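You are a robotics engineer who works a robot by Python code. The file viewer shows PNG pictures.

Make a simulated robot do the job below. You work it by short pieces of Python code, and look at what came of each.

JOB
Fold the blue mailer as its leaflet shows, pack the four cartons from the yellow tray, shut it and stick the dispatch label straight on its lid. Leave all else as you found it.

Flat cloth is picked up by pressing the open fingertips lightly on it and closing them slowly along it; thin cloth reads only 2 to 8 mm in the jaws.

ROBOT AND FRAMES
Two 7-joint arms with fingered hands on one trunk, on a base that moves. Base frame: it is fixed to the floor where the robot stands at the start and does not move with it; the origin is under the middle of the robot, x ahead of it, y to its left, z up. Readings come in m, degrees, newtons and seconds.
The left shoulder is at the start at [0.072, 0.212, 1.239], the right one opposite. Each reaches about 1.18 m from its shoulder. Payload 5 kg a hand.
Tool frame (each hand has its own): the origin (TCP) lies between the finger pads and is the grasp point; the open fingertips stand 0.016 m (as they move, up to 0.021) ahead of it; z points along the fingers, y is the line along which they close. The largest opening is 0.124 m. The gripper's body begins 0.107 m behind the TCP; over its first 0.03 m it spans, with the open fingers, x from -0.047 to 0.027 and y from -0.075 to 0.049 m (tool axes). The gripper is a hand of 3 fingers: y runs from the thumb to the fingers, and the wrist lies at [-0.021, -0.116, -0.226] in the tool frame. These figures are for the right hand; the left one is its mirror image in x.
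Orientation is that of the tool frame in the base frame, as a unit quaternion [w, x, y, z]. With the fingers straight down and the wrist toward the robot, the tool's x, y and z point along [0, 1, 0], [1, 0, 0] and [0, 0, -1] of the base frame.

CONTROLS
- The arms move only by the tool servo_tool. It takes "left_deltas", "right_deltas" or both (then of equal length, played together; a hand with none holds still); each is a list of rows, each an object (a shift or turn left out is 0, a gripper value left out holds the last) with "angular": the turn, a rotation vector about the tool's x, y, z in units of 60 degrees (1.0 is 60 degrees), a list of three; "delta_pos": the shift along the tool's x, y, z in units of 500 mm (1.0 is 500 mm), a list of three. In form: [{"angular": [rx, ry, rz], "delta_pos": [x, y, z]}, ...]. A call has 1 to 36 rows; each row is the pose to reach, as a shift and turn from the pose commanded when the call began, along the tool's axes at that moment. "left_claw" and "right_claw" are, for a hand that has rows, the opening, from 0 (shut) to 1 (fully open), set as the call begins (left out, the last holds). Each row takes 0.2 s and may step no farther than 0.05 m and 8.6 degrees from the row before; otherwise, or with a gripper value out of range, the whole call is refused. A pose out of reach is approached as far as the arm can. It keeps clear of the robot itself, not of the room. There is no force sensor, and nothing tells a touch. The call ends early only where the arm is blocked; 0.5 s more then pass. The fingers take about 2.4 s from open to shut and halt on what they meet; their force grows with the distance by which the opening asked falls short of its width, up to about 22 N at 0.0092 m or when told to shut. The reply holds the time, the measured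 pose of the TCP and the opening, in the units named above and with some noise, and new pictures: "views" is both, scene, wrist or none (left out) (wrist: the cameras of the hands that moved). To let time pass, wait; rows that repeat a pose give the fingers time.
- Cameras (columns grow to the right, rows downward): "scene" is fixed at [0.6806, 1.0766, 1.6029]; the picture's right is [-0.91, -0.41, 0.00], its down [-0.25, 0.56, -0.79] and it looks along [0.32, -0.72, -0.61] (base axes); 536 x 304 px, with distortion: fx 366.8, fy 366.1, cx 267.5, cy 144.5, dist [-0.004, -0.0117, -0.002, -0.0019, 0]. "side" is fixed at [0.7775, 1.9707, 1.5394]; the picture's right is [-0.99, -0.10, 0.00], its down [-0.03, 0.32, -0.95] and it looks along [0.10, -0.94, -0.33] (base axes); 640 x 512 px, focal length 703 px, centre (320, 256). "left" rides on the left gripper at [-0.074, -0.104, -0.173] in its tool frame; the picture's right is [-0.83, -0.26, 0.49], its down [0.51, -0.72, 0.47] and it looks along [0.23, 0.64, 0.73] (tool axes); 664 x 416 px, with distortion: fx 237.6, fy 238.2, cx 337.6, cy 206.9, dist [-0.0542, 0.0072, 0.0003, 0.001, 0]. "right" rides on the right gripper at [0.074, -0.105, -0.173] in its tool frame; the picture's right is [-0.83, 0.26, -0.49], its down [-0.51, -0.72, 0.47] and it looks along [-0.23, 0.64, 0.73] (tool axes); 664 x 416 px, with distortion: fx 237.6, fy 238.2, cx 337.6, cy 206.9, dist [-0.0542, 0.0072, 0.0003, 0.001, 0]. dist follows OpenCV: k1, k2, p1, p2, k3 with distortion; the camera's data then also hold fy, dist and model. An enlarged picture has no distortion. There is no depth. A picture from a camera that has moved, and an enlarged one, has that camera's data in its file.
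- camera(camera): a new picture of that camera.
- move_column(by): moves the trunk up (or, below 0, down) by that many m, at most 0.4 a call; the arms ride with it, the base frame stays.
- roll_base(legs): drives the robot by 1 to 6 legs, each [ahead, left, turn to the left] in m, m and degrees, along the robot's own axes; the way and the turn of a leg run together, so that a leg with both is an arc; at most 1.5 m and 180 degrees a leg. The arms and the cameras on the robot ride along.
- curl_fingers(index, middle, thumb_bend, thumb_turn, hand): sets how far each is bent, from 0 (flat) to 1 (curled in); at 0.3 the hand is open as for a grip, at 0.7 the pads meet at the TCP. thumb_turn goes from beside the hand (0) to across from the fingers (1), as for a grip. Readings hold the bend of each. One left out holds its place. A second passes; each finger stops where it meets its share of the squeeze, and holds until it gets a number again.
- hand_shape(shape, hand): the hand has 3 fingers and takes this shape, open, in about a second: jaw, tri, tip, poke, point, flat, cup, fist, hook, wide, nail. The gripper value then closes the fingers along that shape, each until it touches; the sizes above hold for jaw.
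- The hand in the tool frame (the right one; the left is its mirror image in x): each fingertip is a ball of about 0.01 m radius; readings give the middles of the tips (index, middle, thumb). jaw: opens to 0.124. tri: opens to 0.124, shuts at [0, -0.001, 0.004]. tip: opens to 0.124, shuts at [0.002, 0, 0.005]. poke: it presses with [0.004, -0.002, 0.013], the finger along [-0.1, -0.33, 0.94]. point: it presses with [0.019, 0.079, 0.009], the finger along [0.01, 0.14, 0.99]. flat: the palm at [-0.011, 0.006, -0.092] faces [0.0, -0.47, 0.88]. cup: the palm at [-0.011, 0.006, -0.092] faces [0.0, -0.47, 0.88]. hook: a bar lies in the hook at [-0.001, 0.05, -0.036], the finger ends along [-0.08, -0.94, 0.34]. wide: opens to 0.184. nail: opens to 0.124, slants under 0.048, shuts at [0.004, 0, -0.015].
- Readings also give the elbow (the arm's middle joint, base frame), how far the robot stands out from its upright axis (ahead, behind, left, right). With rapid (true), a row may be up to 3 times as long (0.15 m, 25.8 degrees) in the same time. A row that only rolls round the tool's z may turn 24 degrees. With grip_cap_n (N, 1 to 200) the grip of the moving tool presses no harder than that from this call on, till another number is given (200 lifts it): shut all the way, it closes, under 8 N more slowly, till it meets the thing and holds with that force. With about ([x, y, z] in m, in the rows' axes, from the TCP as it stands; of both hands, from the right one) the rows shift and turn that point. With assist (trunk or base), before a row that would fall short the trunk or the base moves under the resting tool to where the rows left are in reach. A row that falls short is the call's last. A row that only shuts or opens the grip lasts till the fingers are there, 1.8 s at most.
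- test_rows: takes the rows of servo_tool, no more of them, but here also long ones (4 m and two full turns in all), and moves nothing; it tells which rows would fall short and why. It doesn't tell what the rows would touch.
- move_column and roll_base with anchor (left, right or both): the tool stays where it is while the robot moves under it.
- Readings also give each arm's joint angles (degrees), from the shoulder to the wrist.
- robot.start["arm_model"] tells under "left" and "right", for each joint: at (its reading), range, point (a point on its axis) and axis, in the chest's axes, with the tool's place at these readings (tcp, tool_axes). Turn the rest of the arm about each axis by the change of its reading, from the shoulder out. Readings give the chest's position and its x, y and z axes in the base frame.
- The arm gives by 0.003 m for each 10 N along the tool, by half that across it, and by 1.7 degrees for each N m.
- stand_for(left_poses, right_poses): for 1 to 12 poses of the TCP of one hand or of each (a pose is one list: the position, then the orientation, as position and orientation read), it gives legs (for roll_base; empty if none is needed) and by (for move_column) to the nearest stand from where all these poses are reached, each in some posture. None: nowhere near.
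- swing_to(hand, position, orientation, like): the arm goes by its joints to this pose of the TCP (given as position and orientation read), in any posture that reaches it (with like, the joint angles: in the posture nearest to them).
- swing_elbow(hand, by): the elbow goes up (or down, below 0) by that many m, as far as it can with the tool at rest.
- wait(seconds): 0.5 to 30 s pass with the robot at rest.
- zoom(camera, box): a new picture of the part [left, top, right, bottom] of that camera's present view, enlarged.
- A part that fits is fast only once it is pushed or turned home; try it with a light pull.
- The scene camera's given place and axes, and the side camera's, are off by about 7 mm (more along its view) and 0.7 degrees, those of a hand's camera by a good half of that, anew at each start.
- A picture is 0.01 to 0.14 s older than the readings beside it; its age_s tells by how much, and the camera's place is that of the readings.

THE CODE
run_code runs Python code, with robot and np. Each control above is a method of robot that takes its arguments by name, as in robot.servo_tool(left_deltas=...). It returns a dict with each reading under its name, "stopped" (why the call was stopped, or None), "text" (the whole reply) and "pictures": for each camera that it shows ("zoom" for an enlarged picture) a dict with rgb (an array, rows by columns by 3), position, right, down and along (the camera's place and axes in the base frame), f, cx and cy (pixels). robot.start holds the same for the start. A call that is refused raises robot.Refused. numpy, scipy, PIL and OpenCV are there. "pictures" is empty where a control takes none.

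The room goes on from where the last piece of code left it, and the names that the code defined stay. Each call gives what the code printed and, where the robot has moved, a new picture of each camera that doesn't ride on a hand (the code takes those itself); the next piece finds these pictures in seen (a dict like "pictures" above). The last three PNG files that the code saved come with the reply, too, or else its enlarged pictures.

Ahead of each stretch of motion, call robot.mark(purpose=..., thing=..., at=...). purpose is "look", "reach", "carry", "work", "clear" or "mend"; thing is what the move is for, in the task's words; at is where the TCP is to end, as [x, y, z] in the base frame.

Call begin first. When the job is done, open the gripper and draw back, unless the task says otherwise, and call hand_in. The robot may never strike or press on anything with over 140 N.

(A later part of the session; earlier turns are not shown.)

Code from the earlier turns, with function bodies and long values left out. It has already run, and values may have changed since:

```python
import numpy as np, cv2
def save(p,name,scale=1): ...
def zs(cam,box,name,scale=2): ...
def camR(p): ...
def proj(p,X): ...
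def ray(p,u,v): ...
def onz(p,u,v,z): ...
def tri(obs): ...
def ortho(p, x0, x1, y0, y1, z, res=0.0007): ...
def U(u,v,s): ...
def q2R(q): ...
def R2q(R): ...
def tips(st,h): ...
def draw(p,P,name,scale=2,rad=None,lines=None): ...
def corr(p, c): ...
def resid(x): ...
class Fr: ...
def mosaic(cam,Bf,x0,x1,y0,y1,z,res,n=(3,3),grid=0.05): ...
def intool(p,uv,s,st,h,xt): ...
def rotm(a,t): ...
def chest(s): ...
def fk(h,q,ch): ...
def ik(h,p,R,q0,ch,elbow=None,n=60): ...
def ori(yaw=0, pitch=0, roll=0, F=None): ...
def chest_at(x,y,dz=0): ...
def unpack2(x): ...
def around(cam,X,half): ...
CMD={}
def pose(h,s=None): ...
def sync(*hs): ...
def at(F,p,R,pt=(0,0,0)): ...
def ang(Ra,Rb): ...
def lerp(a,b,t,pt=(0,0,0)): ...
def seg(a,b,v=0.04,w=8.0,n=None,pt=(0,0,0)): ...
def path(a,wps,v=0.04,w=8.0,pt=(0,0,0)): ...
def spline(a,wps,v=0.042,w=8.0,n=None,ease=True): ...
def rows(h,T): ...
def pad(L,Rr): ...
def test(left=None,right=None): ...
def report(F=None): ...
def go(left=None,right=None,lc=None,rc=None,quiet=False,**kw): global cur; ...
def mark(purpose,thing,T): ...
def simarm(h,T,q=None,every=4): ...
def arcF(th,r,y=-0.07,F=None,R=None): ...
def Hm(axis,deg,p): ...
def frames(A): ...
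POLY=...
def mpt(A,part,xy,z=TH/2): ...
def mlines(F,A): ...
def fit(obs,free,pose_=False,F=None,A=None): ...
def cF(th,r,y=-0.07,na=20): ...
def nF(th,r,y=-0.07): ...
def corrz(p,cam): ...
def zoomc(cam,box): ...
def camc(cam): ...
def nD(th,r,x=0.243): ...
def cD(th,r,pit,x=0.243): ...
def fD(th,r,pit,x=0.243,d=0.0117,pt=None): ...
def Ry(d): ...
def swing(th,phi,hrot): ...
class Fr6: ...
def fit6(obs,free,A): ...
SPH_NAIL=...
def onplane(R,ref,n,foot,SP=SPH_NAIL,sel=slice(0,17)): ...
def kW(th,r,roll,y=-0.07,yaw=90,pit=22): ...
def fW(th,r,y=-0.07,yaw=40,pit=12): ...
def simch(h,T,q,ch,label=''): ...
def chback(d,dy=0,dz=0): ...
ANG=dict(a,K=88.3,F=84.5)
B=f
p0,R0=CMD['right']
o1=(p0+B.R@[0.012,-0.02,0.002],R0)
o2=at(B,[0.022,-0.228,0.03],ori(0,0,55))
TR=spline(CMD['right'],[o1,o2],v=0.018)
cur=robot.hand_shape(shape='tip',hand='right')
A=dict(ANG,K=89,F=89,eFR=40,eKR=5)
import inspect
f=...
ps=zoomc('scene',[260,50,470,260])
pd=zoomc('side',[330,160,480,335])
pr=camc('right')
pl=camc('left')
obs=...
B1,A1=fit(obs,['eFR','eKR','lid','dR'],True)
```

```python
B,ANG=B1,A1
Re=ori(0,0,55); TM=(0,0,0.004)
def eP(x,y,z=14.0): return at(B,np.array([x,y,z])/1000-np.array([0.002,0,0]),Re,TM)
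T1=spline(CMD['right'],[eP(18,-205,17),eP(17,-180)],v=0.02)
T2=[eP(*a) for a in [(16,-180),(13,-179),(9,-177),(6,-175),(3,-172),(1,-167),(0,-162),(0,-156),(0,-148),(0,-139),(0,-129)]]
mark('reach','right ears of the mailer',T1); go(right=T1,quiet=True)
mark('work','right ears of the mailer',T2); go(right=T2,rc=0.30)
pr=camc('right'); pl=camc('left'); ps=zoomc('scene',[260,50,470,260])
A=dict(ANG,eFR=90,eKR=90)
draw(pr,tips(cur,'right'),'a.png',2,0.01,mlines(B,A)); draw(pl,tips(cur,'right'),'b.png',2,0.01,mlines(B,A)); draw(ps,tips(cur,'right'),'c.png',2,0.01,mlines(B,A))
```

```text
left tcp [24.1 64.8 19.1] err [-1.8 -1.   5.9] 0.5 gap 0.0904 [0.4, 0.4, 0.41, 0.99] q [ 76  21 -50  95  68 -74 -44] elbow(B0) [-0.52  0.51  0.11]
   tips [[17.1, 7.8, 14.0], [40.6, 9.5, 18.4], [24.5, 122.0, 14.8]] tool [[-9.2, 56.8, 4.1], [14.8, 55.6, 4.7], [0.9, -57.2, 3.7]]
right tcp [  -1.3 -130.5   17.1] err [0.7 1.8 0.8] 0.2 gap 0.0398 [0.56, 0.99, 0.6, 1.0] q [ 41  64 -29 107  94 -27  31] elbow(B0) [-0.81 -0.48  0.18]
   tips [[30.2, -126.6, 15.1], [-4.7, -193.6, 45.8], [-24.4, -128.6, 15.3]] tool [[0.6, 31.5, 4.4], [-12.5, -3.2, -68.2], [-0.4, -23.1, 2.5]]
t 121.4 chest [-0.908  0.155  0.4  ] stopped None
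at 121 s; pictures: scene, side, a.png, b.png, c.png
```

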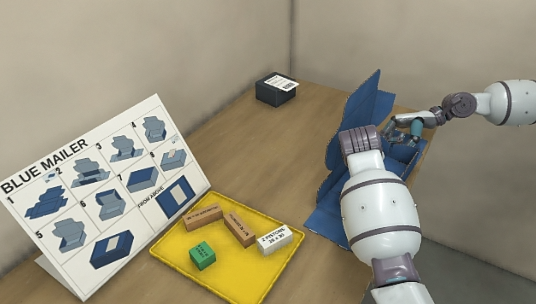

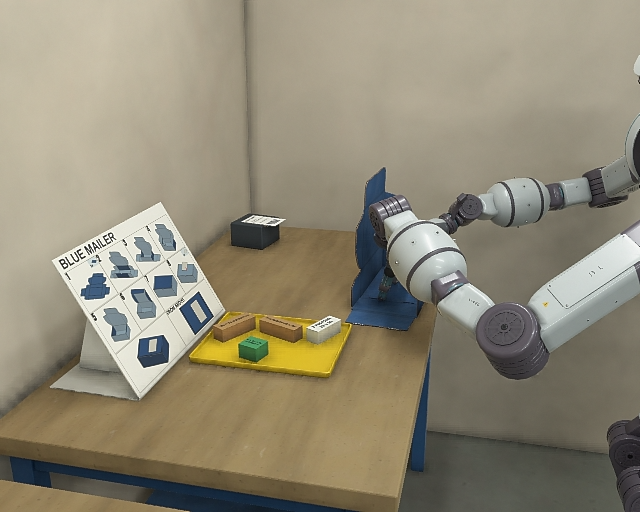

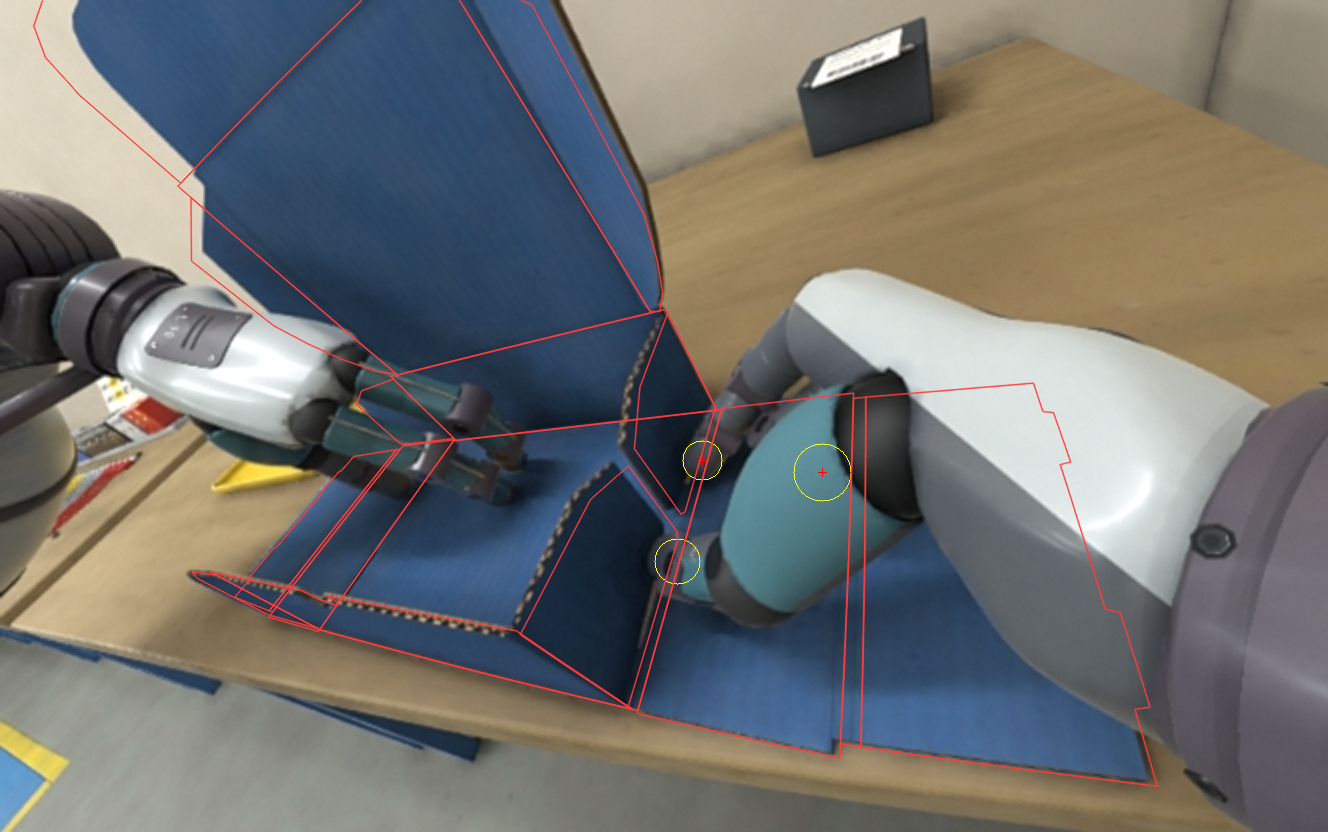

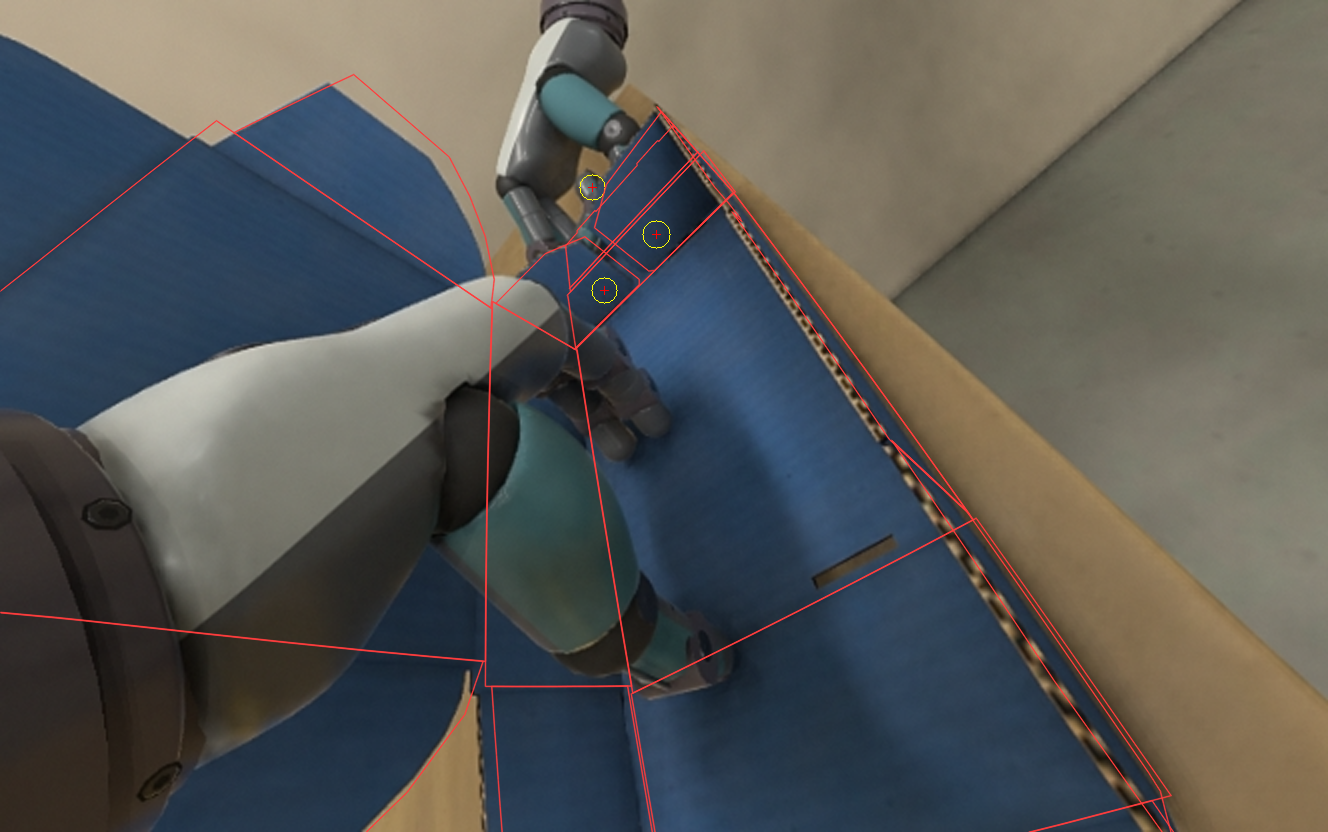

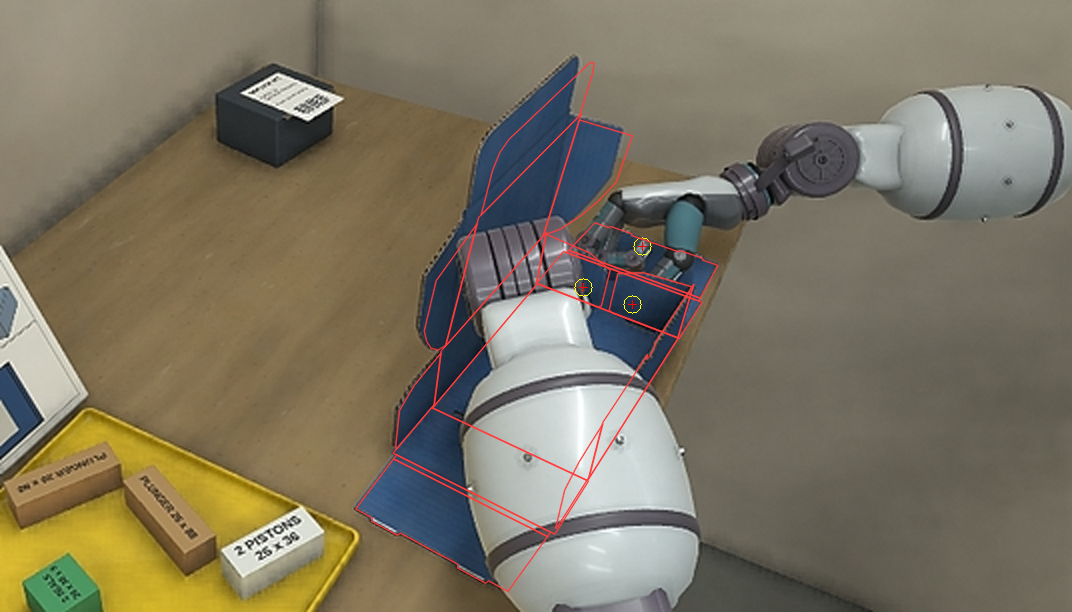

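```python
Xw=B.w([0.05,-0.16,0.04])
pa=around('right',Xw,0.07); pb=around('scene',Xw,0.07); pc=around('left',Xw,0.09)
pR,RR=pose('right')
cand=np.array([[0.0006,0.0315,0.0044],[0.004,0.048,-0.012],[0.008,0.064,-0.04],[0.011,0.04,-0.1]])
for p_,n_ in((pa,'a.png'),(pb,'b.png'),(pc,'c.png')): draw(p_,pR+cand@RR.T,n_,2,0.011)
print((B.l(pR+cand@RR.T)*1000).round(1))
```

```text
[[  30.2 -126.6   15.1]
 [  46.6 -138.1   27.3]
 [  62.5 -158.9   46.6]
 [  38.4 -206.3   83.4]]
at 121 s; pictures: a.png, b.png, c.png
```

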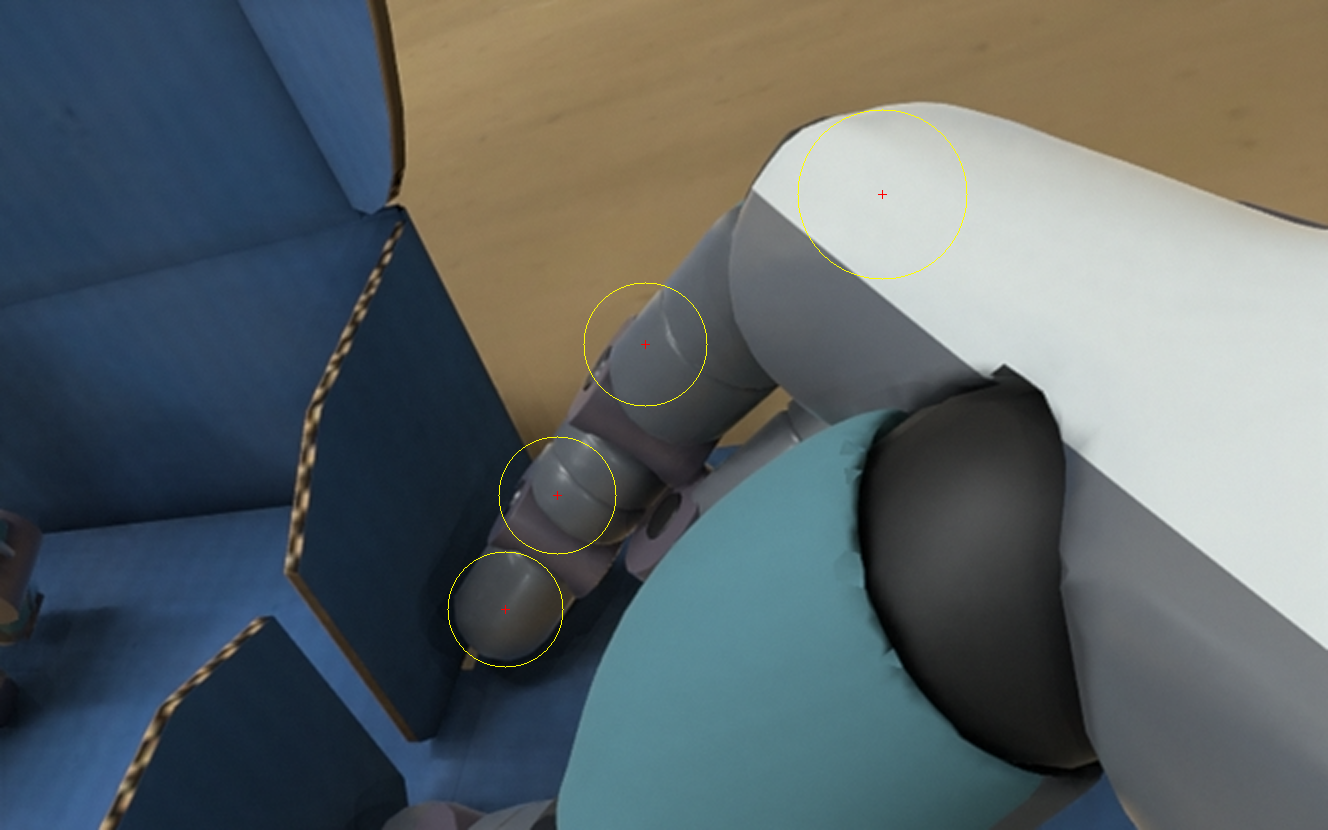

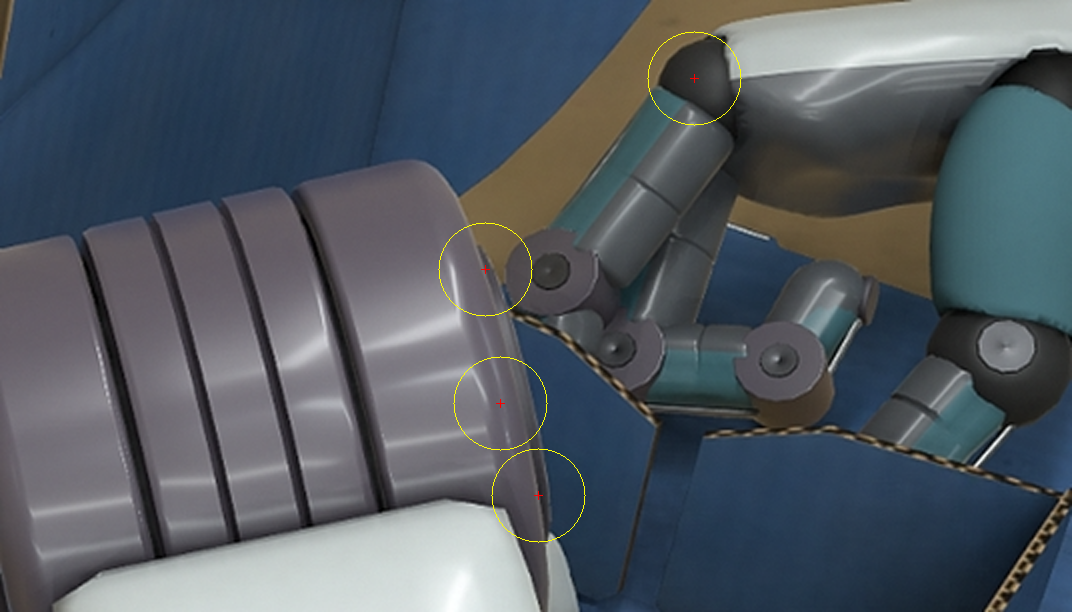

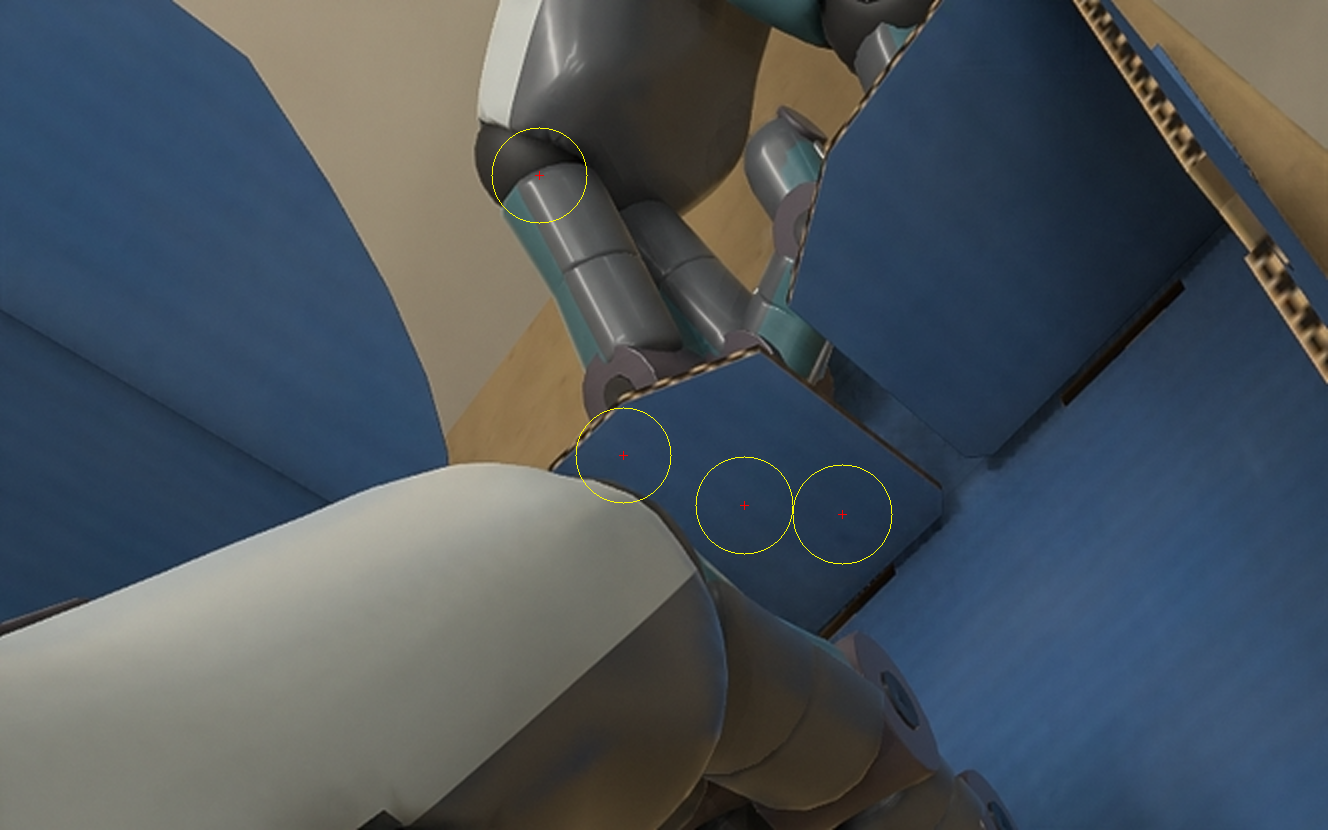

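```python
X,e=tri([(pa,*U(595,375,2)),(pb,*U(549,271,2)),(pc,*U(620,388,2))]); print('PIP',(B.l(X)*1000).round(1),((X-pR)@RR*1000).round(1),e)
X,e=tri([(pb,*U(1005,345,2)),(pl,*U(613,130,2))]); print('IP',(B.l(X)*1000).round(1),((X-pR)@RR*1000).round(1),e)
obs=[(pa,(290,572),2,'eKR',(134,-193)),(pb,(657,420),2,'eKR',(134,-193)),(pc,(756,350),2,'eKR',(134,-193)),(pa,(268,618),2,'eFR',(-134,-193)),(pb,(704,436),2,'eFR',(-134,-193)),(pc,(790,302),2,'eFR',(-134,-193)),(pa,(403,207),2,'K',(152,-118)),(pr,(512,634),2,'F',(-152.5,-119)),(ps,(574,57),2,'tuck',(370,-92))]
f,a=fit(obs,['eFR','eKR','F','K','lid'],False,A=dict(ANG,eFR=90,eKR=90))
```

```text
PIP [  47.  -155.1   55.9] [ 17.8  48.4 -42.2] [0.0016, 0.001, 0.0023]
IP [ -49.2 -167.2   68.7] [ 21.4 -47.7 -59.7] [0.0015, 0.0015]
{'eFR': np.float64(93.9), 'eKR': np.float64(94.5), 'F': np.float64(88.8), 'K': np.float64(88.7), 'lid': np.float64(2.6)} pose(B0) [-262.4    2.6    0. ] -5.06 res mm [ 0.4 -0.9 -1.3 -0.5  2.2 -0.2  0.6  1.2  0.1 -0.1  3.5 -0.2  1.3 -0.3
  0.1  1.1  0.1 -0.4]
at 121 s; pictures: none, as the robot has not moved
```

```python
T3=[eP(*a) for a in [(-2,-122),(-3,-111),(-3,-100),(-3,-90),(-3,-83)]]
mark('work','right ears of the mailer',T3); go(right=T3,rc=0.37)
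pr=camc('right'); pl=camc('left'); ps=zoomc('scene',[260,50,470,260])
A=dict(ANG,eFR=140,eKR=140,F=88.8,K=88.7,lid=2.6)
draw(pr,tips(cur,'right'),'a.png',2,0.01,mlines(B,A)); draw(pl,tips(cur,'right'),'b.png',2,0.01,mlines(B,A)); draw(ps,tips(cur,'right'),'c.png',2,0.01,mlines(B,A))
```

```text
left tcp [23.8 68.9 20.8] err [-2.1  3.2  7.6] 0.8 gap 0.0887 [0.42, 0.4, 0.41, 0.99] q [ 76  21 -50  95  68 -74 -44] elbow(B0) [-0.52  0.51  0.11]
   tips [[18.3, 15.9, 14.7], [40.4, 13.6, 20.3], [24.1, 126.1, 16.9]] tool [[-7.9, 52.8, 5.5], [14.8, 55.6, 4.7], [0.8, -57.2, 3.1]]
right tcp [ -6.7 -83.8  17.9] err [-1.7  2.5  1.6] 0.1 gap 0.0486 [0.55, 0.93, 0.53, 1.0] q [ 44  62 -33 110  82 -26  42] elbow(B0) [-0.8  -0.47  0.17]
   tips [[24.7, -79.0, 16.3], [-10.9, -137.8, 39.3], [-43.6, -79.8, 17.1]] tool [[1.4, 31.4, 4.8], [-13.4, -4.4, -56.5], [1.7, -36.9, 3.8]]
t 122.9 chest [-0.908  0.156  0.4  ] stopped None
at 123 s; pictures: scene, side, a.png, b.png, c.png
```

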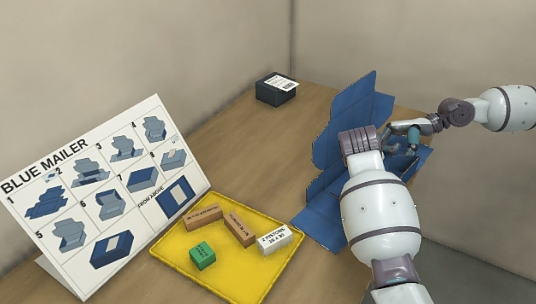

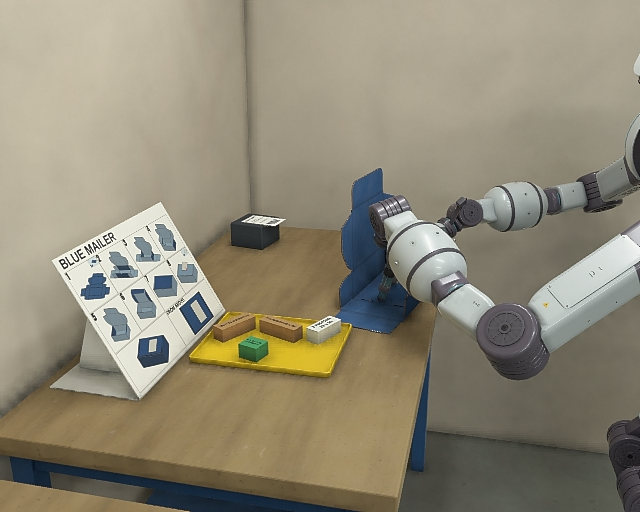

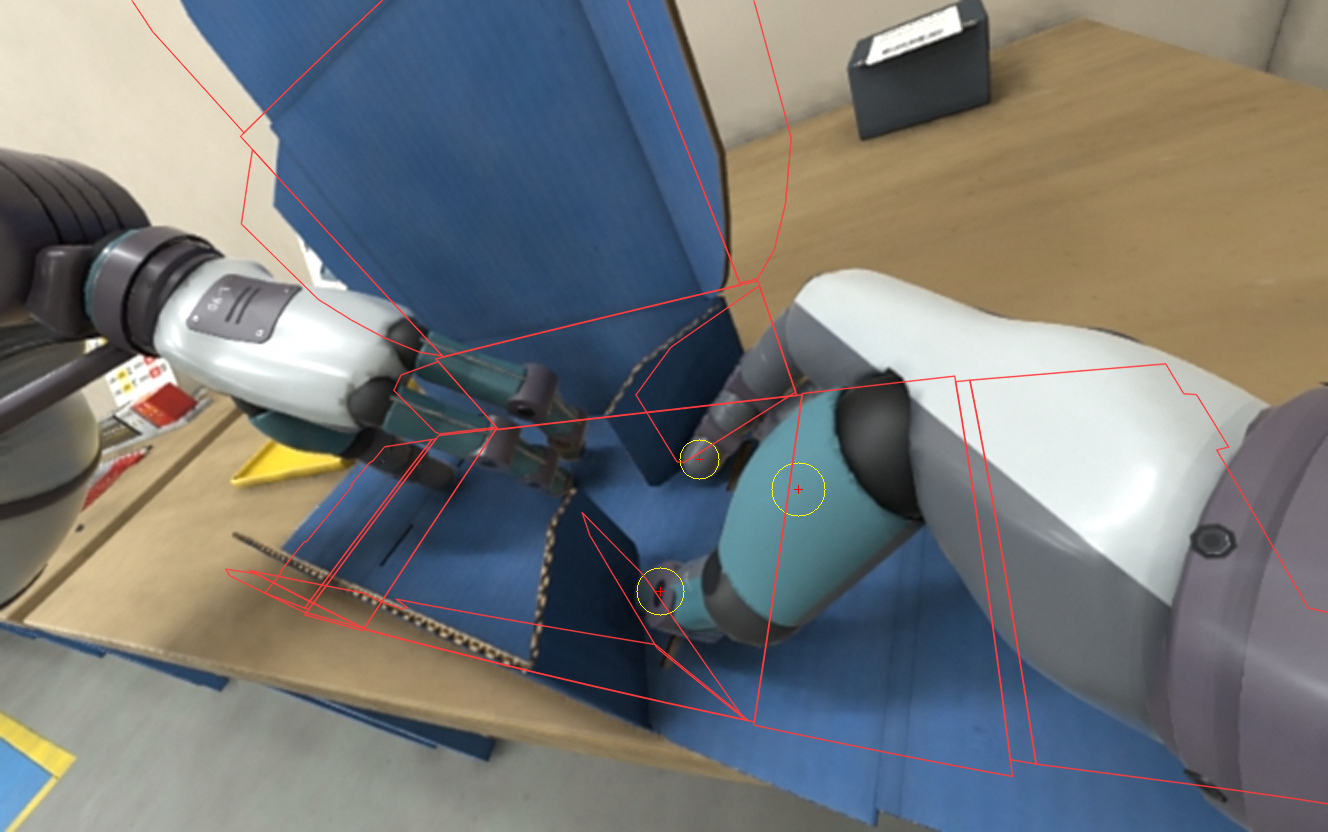

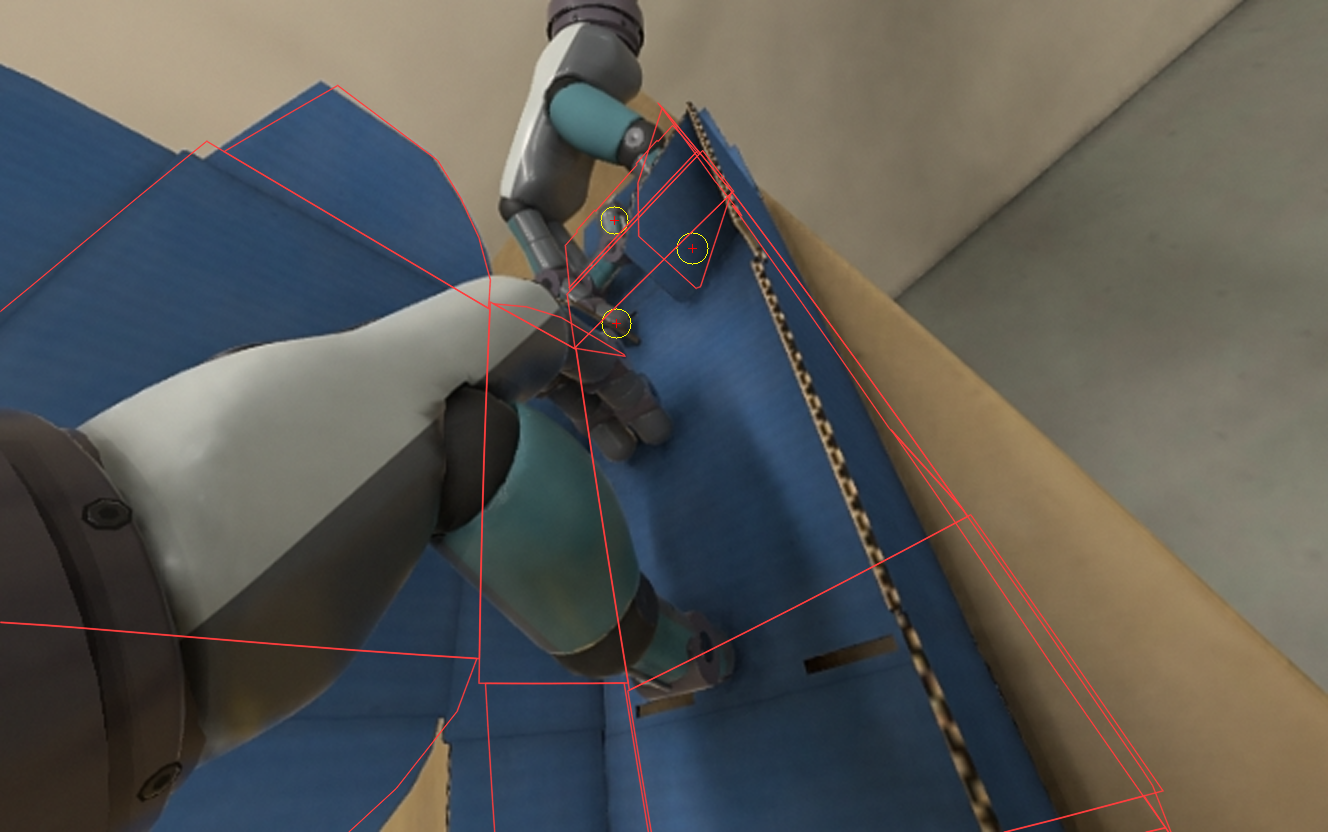

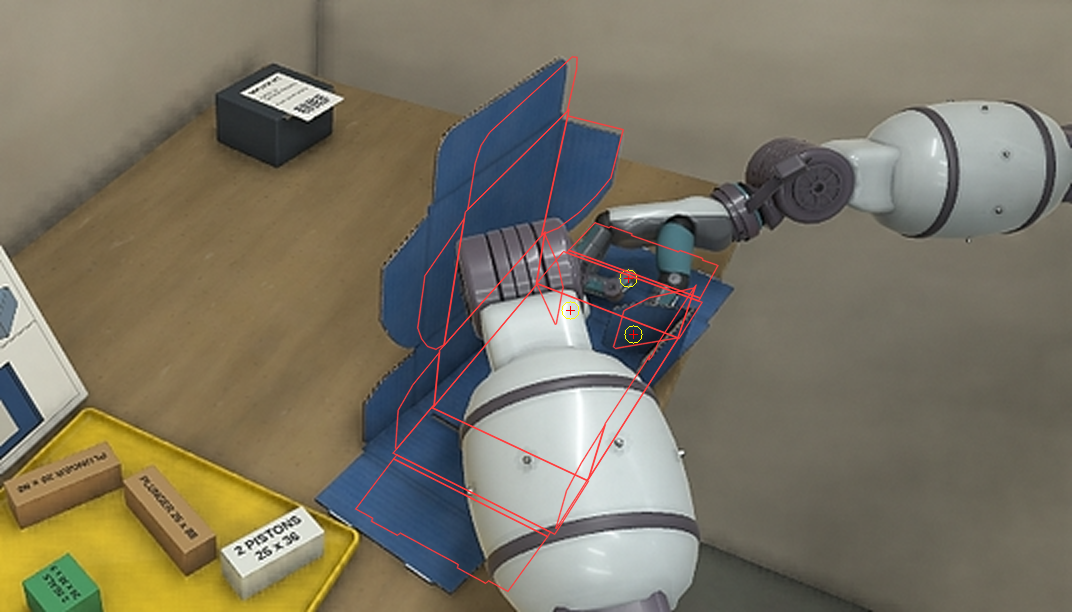

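```python
pd=zoomc('side',[320,160,470,335])
pa=around('right',B.w([-0.03,-0.08,0.02]),0.07); pb=around('scene',B.w([-0.03,-0.10,0.02]),0.09)
draw(pa,None,'a.png',2); draw(pb,None,'b.png',2); draw(pd,None,'c.png',2)
```

```text
at 123 s; pictures: a.png, b.png, c.png
```

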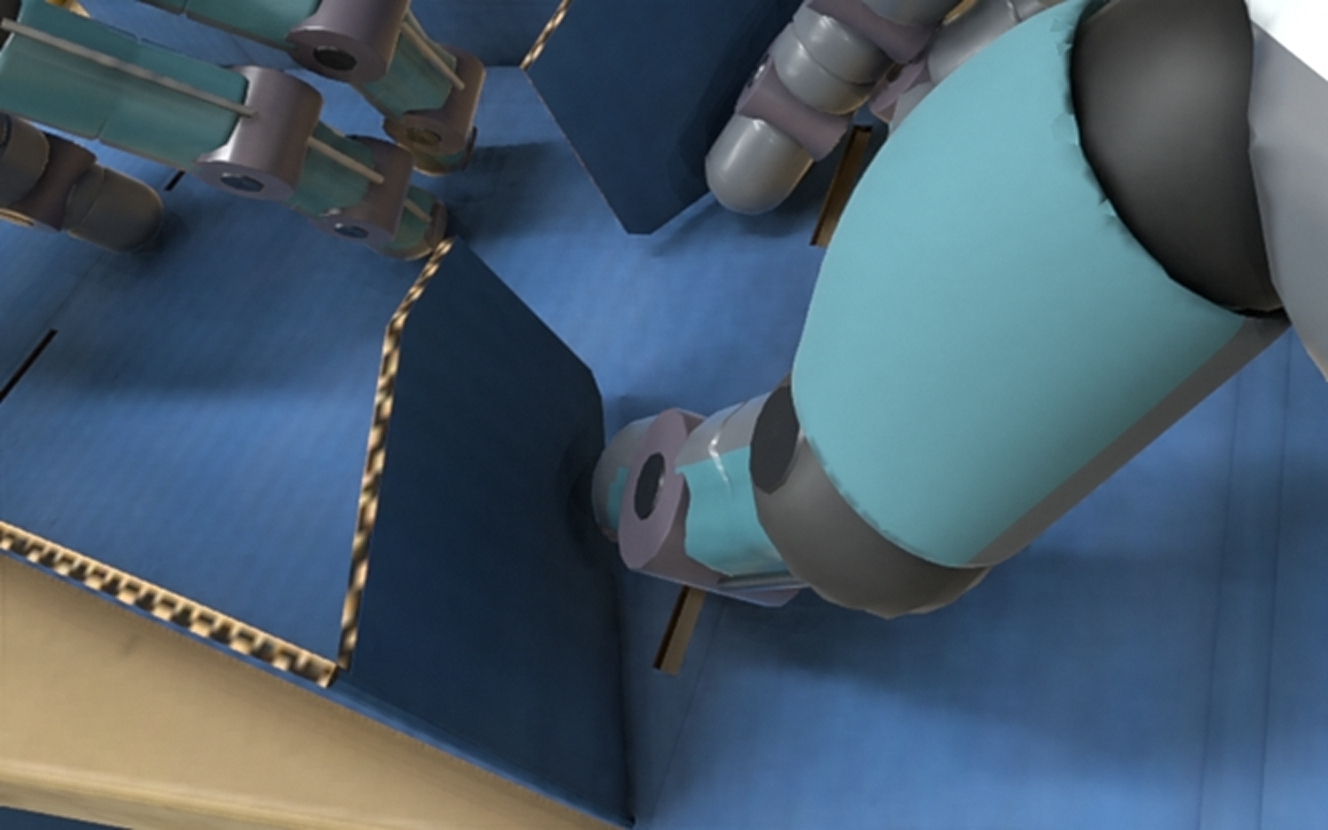

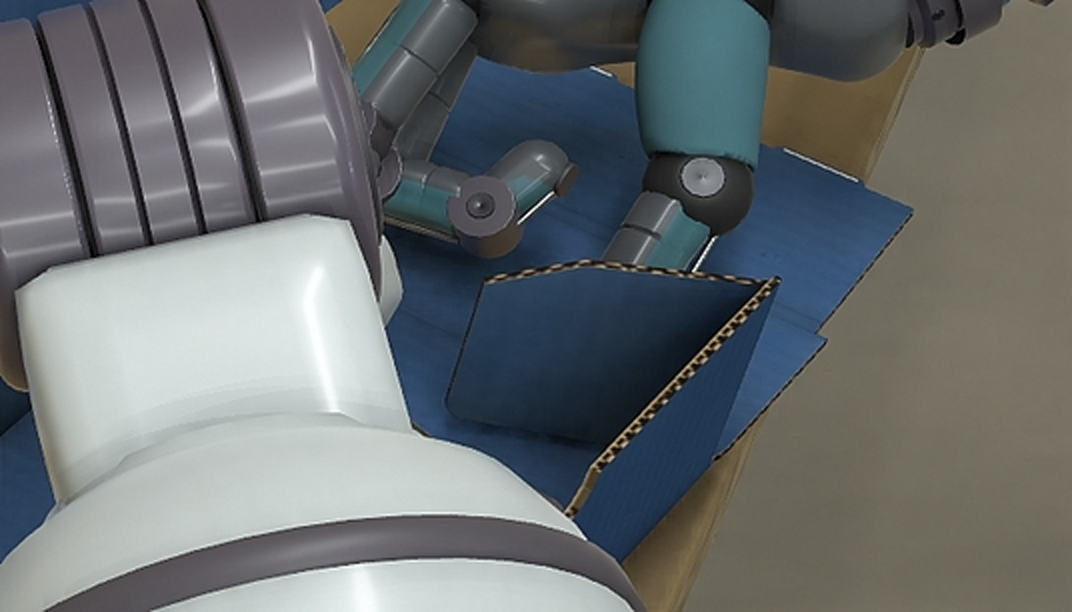

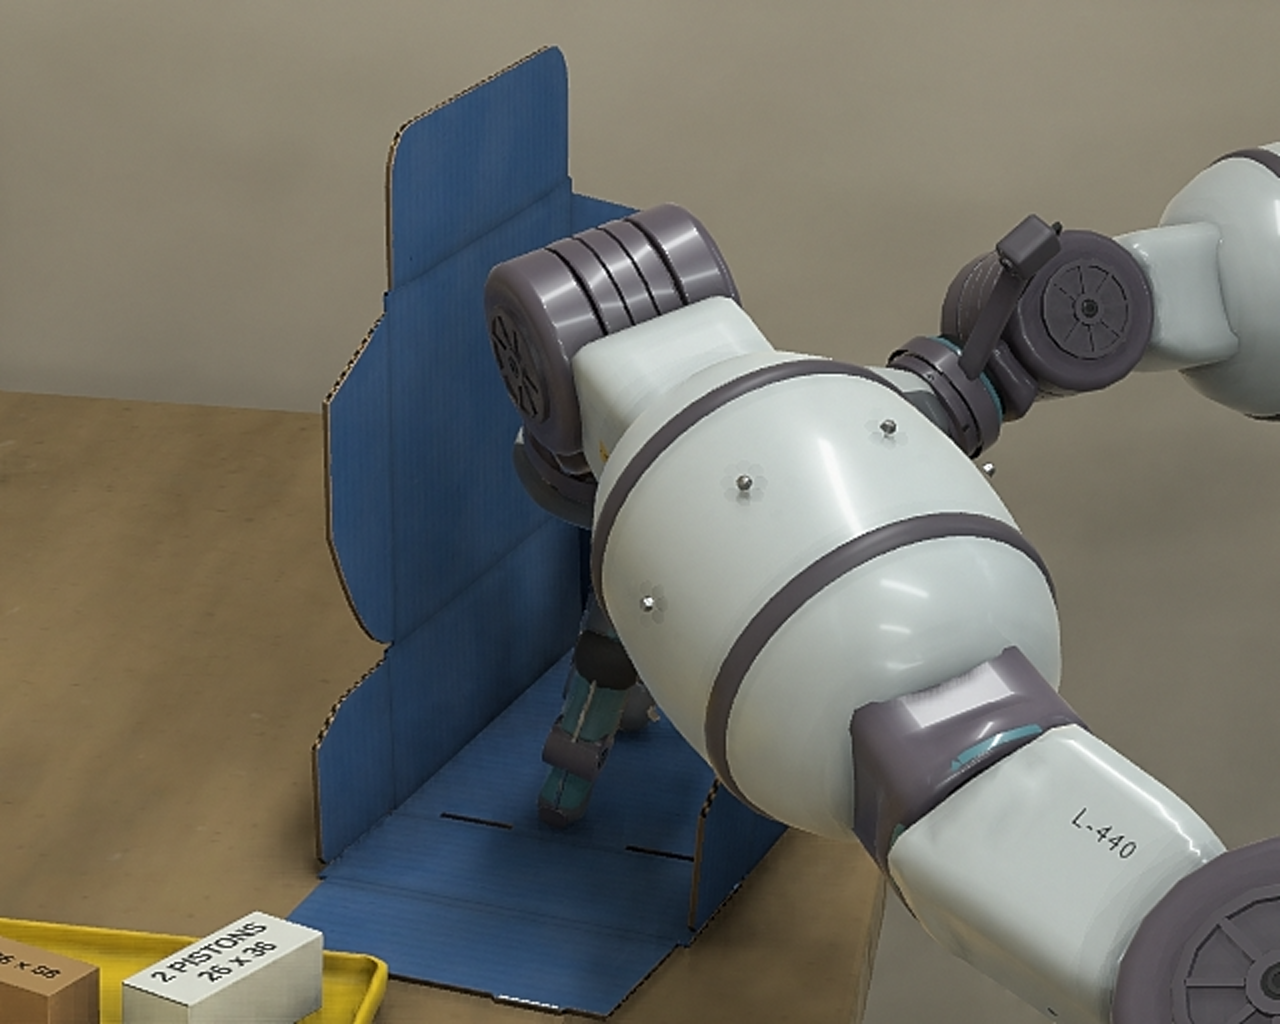

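```python
obs=[(pd,(608,1015),2,'bL',(-73.5,272)),(pd,(320,879),2,'sL',(80.5,195)),(pd,(690,945),2,'sL',(-80.5,195)),(ps,(317,497),2,'bL',(73.5,272)),(ps,(450,589),2,'bL',(-73.5,272)),(pb,(912,211),2,'bR',(-73.5,-272)),(pb,(826,340),2,'sR',(-80.5,-195)),
(pb,(485,282),2,'eFR',(-134,-193)),(pa,(450,238),2,'eFR',(-134,-193)),(pb,(779,279),2,'F',(-152.5,-119)),(pa,(330,682),2,'F',(-152.5,-119)),(pa,(522,68),2,'eKR',(134,-193)),(pa,(628,233),2,'eKR',(85,-193)),(pr,(722,297),2,'K',(152,-118)),(pd,(570,178),2,'lid',(306,-109.5)),(pd,(386,294),2,'lid',(306,109.5)),(pd,(386,647),2,'K',(152,118))]
B1,A1=fit(obs,['eFR','eKR','F','K','lid'],True,A=dict(ANG,eFR=100,eKR=120))
report(B1)
draw(pa,None,'a.png',2,lines=mlines(B1,A1)); draw(pb,None,'b.png',2,lines=mlines(B1,A1))
```

```text
{'eFR': np.float64(120.7), 'eKR': np.float64(128.0), 'F': np.float64(87.3), 'K': np.float64(87.0), 'lid': np.float64(0.3)} pose(B0) [-257.2   24.7    0. ] -12.05 res mm [-0.6  1.2 -0.6 -1.5 -0.5  0.3 -2.4  1.1  0.2  3.4  0.5  0.3  0.3 -0.4
  0.2 -0.3  0.3  1.1  0.4 -1.6  1.   0.7  0.9 -0.1  0.7 -0.9  2.1  0.6
 -0.2  1.1  0.1  0.7  0.6  2.1]
left tcp [14.7 48.6 20.8] err [-2.5  2.9  7.6] 0.8 gap 0.0887 [0.42, 0.4, 0.41, 0.99] q [ 76  21 -50  95  68 -74 -44] elbow(B0) [-0.52  0.51  0.11]
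   tips [[15.7, -4.7, 14.7], [37.9, -4.3, 20.3], [8.0, 105.3, 16.9]] tool [[-7.9, 52.8, 5.5], [14.8, 55.6, 4.7], [0.8, -57.2, 3.1]]
right tcp [   3.1 -106.7   17.9] err [-2.   2.3  1.6] 0.1 gap 0.0486 [0.55, 0.93, 0.53, 1.0] q [ 44  62 -33 110  82 -26  42] elbow(B0) [-0.8  -0.47  0.17]
   tips [[33.6, -98.1, 16.3], [5.4, -160.8, 39.3], [-34.1, -107.2, 17.1]] tool [[1.4, 31.4, 4.8], [-13.4, -4.4, -56.5], [1.7, -36.9, 3.8]]
t 122.9 chest [-0.908  0.156  0.4  ] stopped None
at 123 s; pictures: a.png, b.png
```

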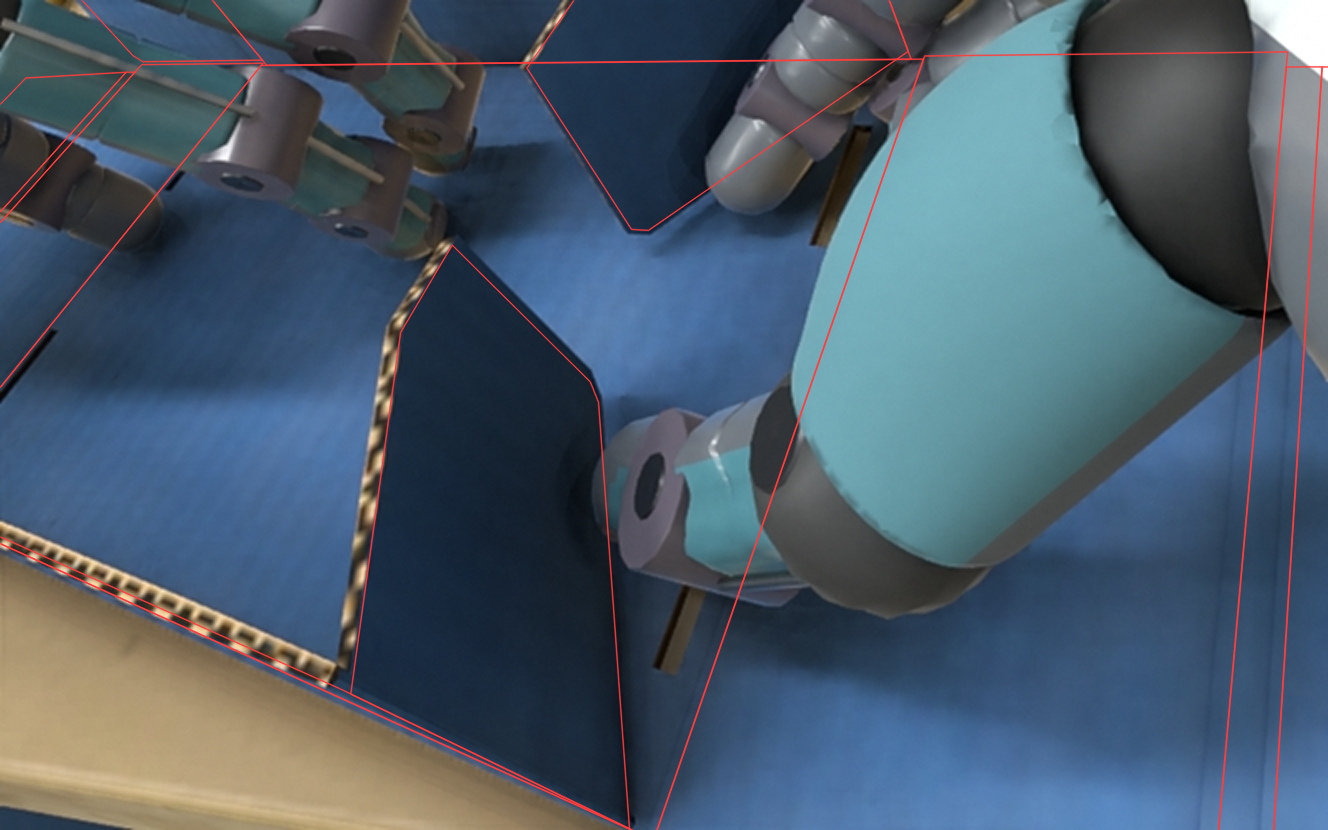

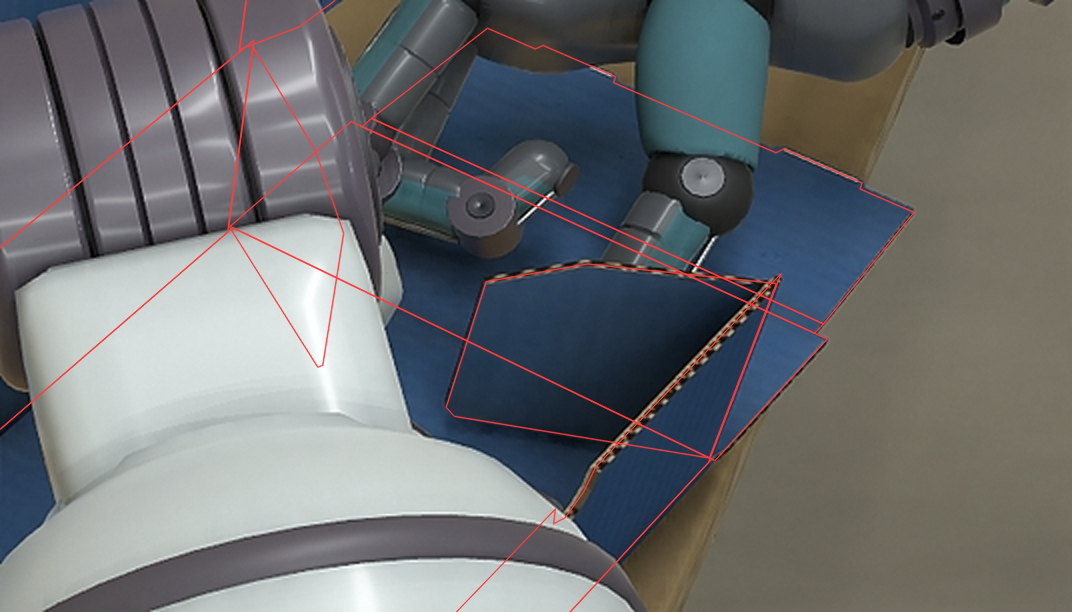

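```python
B,ANG=B1,A1
ch0=np.array(cur['chest axes']); print(ch0, cur['chest position'])
Re=ori(0,0,55)
def eP(x,y,z=14.0): return at(B,np.array([x,y,z])/1000,Re,TM)
T=[*seg(CMD['right'],eP(3,-126,14),n=3),eP(3,-127,8),eP(3,-127,3)]
mark('work','hold the mailer down',T); go(right=T)
print(np.array(cur['chest axes']), cur['chest position'])
pr=camc('right'); ps=zoomc('scene',[260,50,470,260])
A=dict(ANG,eFR=92,eKR=92,F=89,K=89)
draw(pr,tips(cur,'right'),'a.png',2,0.01,mlines(B,A)); draw(ps,tips(cur,'right'),'c.png',2,0.01,mlines(B,A))
```

```text
[[ 8.823e-01 -1.208e-01 -4.550e-01]
 [ 1.354e-01  9.908e-01 -4.000e-04]
 [ 4.509e-01 -6.130e-02  8.905e-01]] [0.1219, 0.4545, 1.2493]
left tcp [14.2 48.6 20.8] err [-3.   2.9  7.6] 0.8 gap 0.0887 [0.42, 0.4, 0.41, 0.99] q [ 76  21 -50  95  68 -74 -44] elbow(B0) [-0.52  0.51  0.11]
   tips [[15.3, -4.7, 14.7], [37.5, -4.2, 20.3], [7.4, 105.6, 17.0]] tool [[-7.9, 52.8, 5.5], [14.8, 55.6, 4.7], [0.9, -57.4, 3.0]]
right tcp [   4.4 -127.2   14.6] err [1.4 3.1 9.3] 0.9 gap 0.0451 [0.58, 0.94, 0.55, 0.99] q [ 39  64 -30 112  68 -22  58] elbow(B0) [-0.82 -0.48  0.18]
   tips [[33.0, -122.1, 14.8], [1.2, -183.4, 37.1], [-27.1, -122.1, 15.4]] tool [[2.7, 28.6, 4.1], [-13.2, -3.3, -59.1], [3.9, -31.5, 3.7]]
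t 124.5 chest [-0.909  0.157  0.399] stopped None
[[ 8.824e-01 -1.214e-01 -4.546e-01]
 [ 1.359e-01  9.907e-01 -9.000e-04]
 [ 4.505e-01 -6.100e-02  8.907e-01]] [0.1207, 0.4556, 1.2487]
at 125 s; pictures: scene, side, a.png, c.png
```

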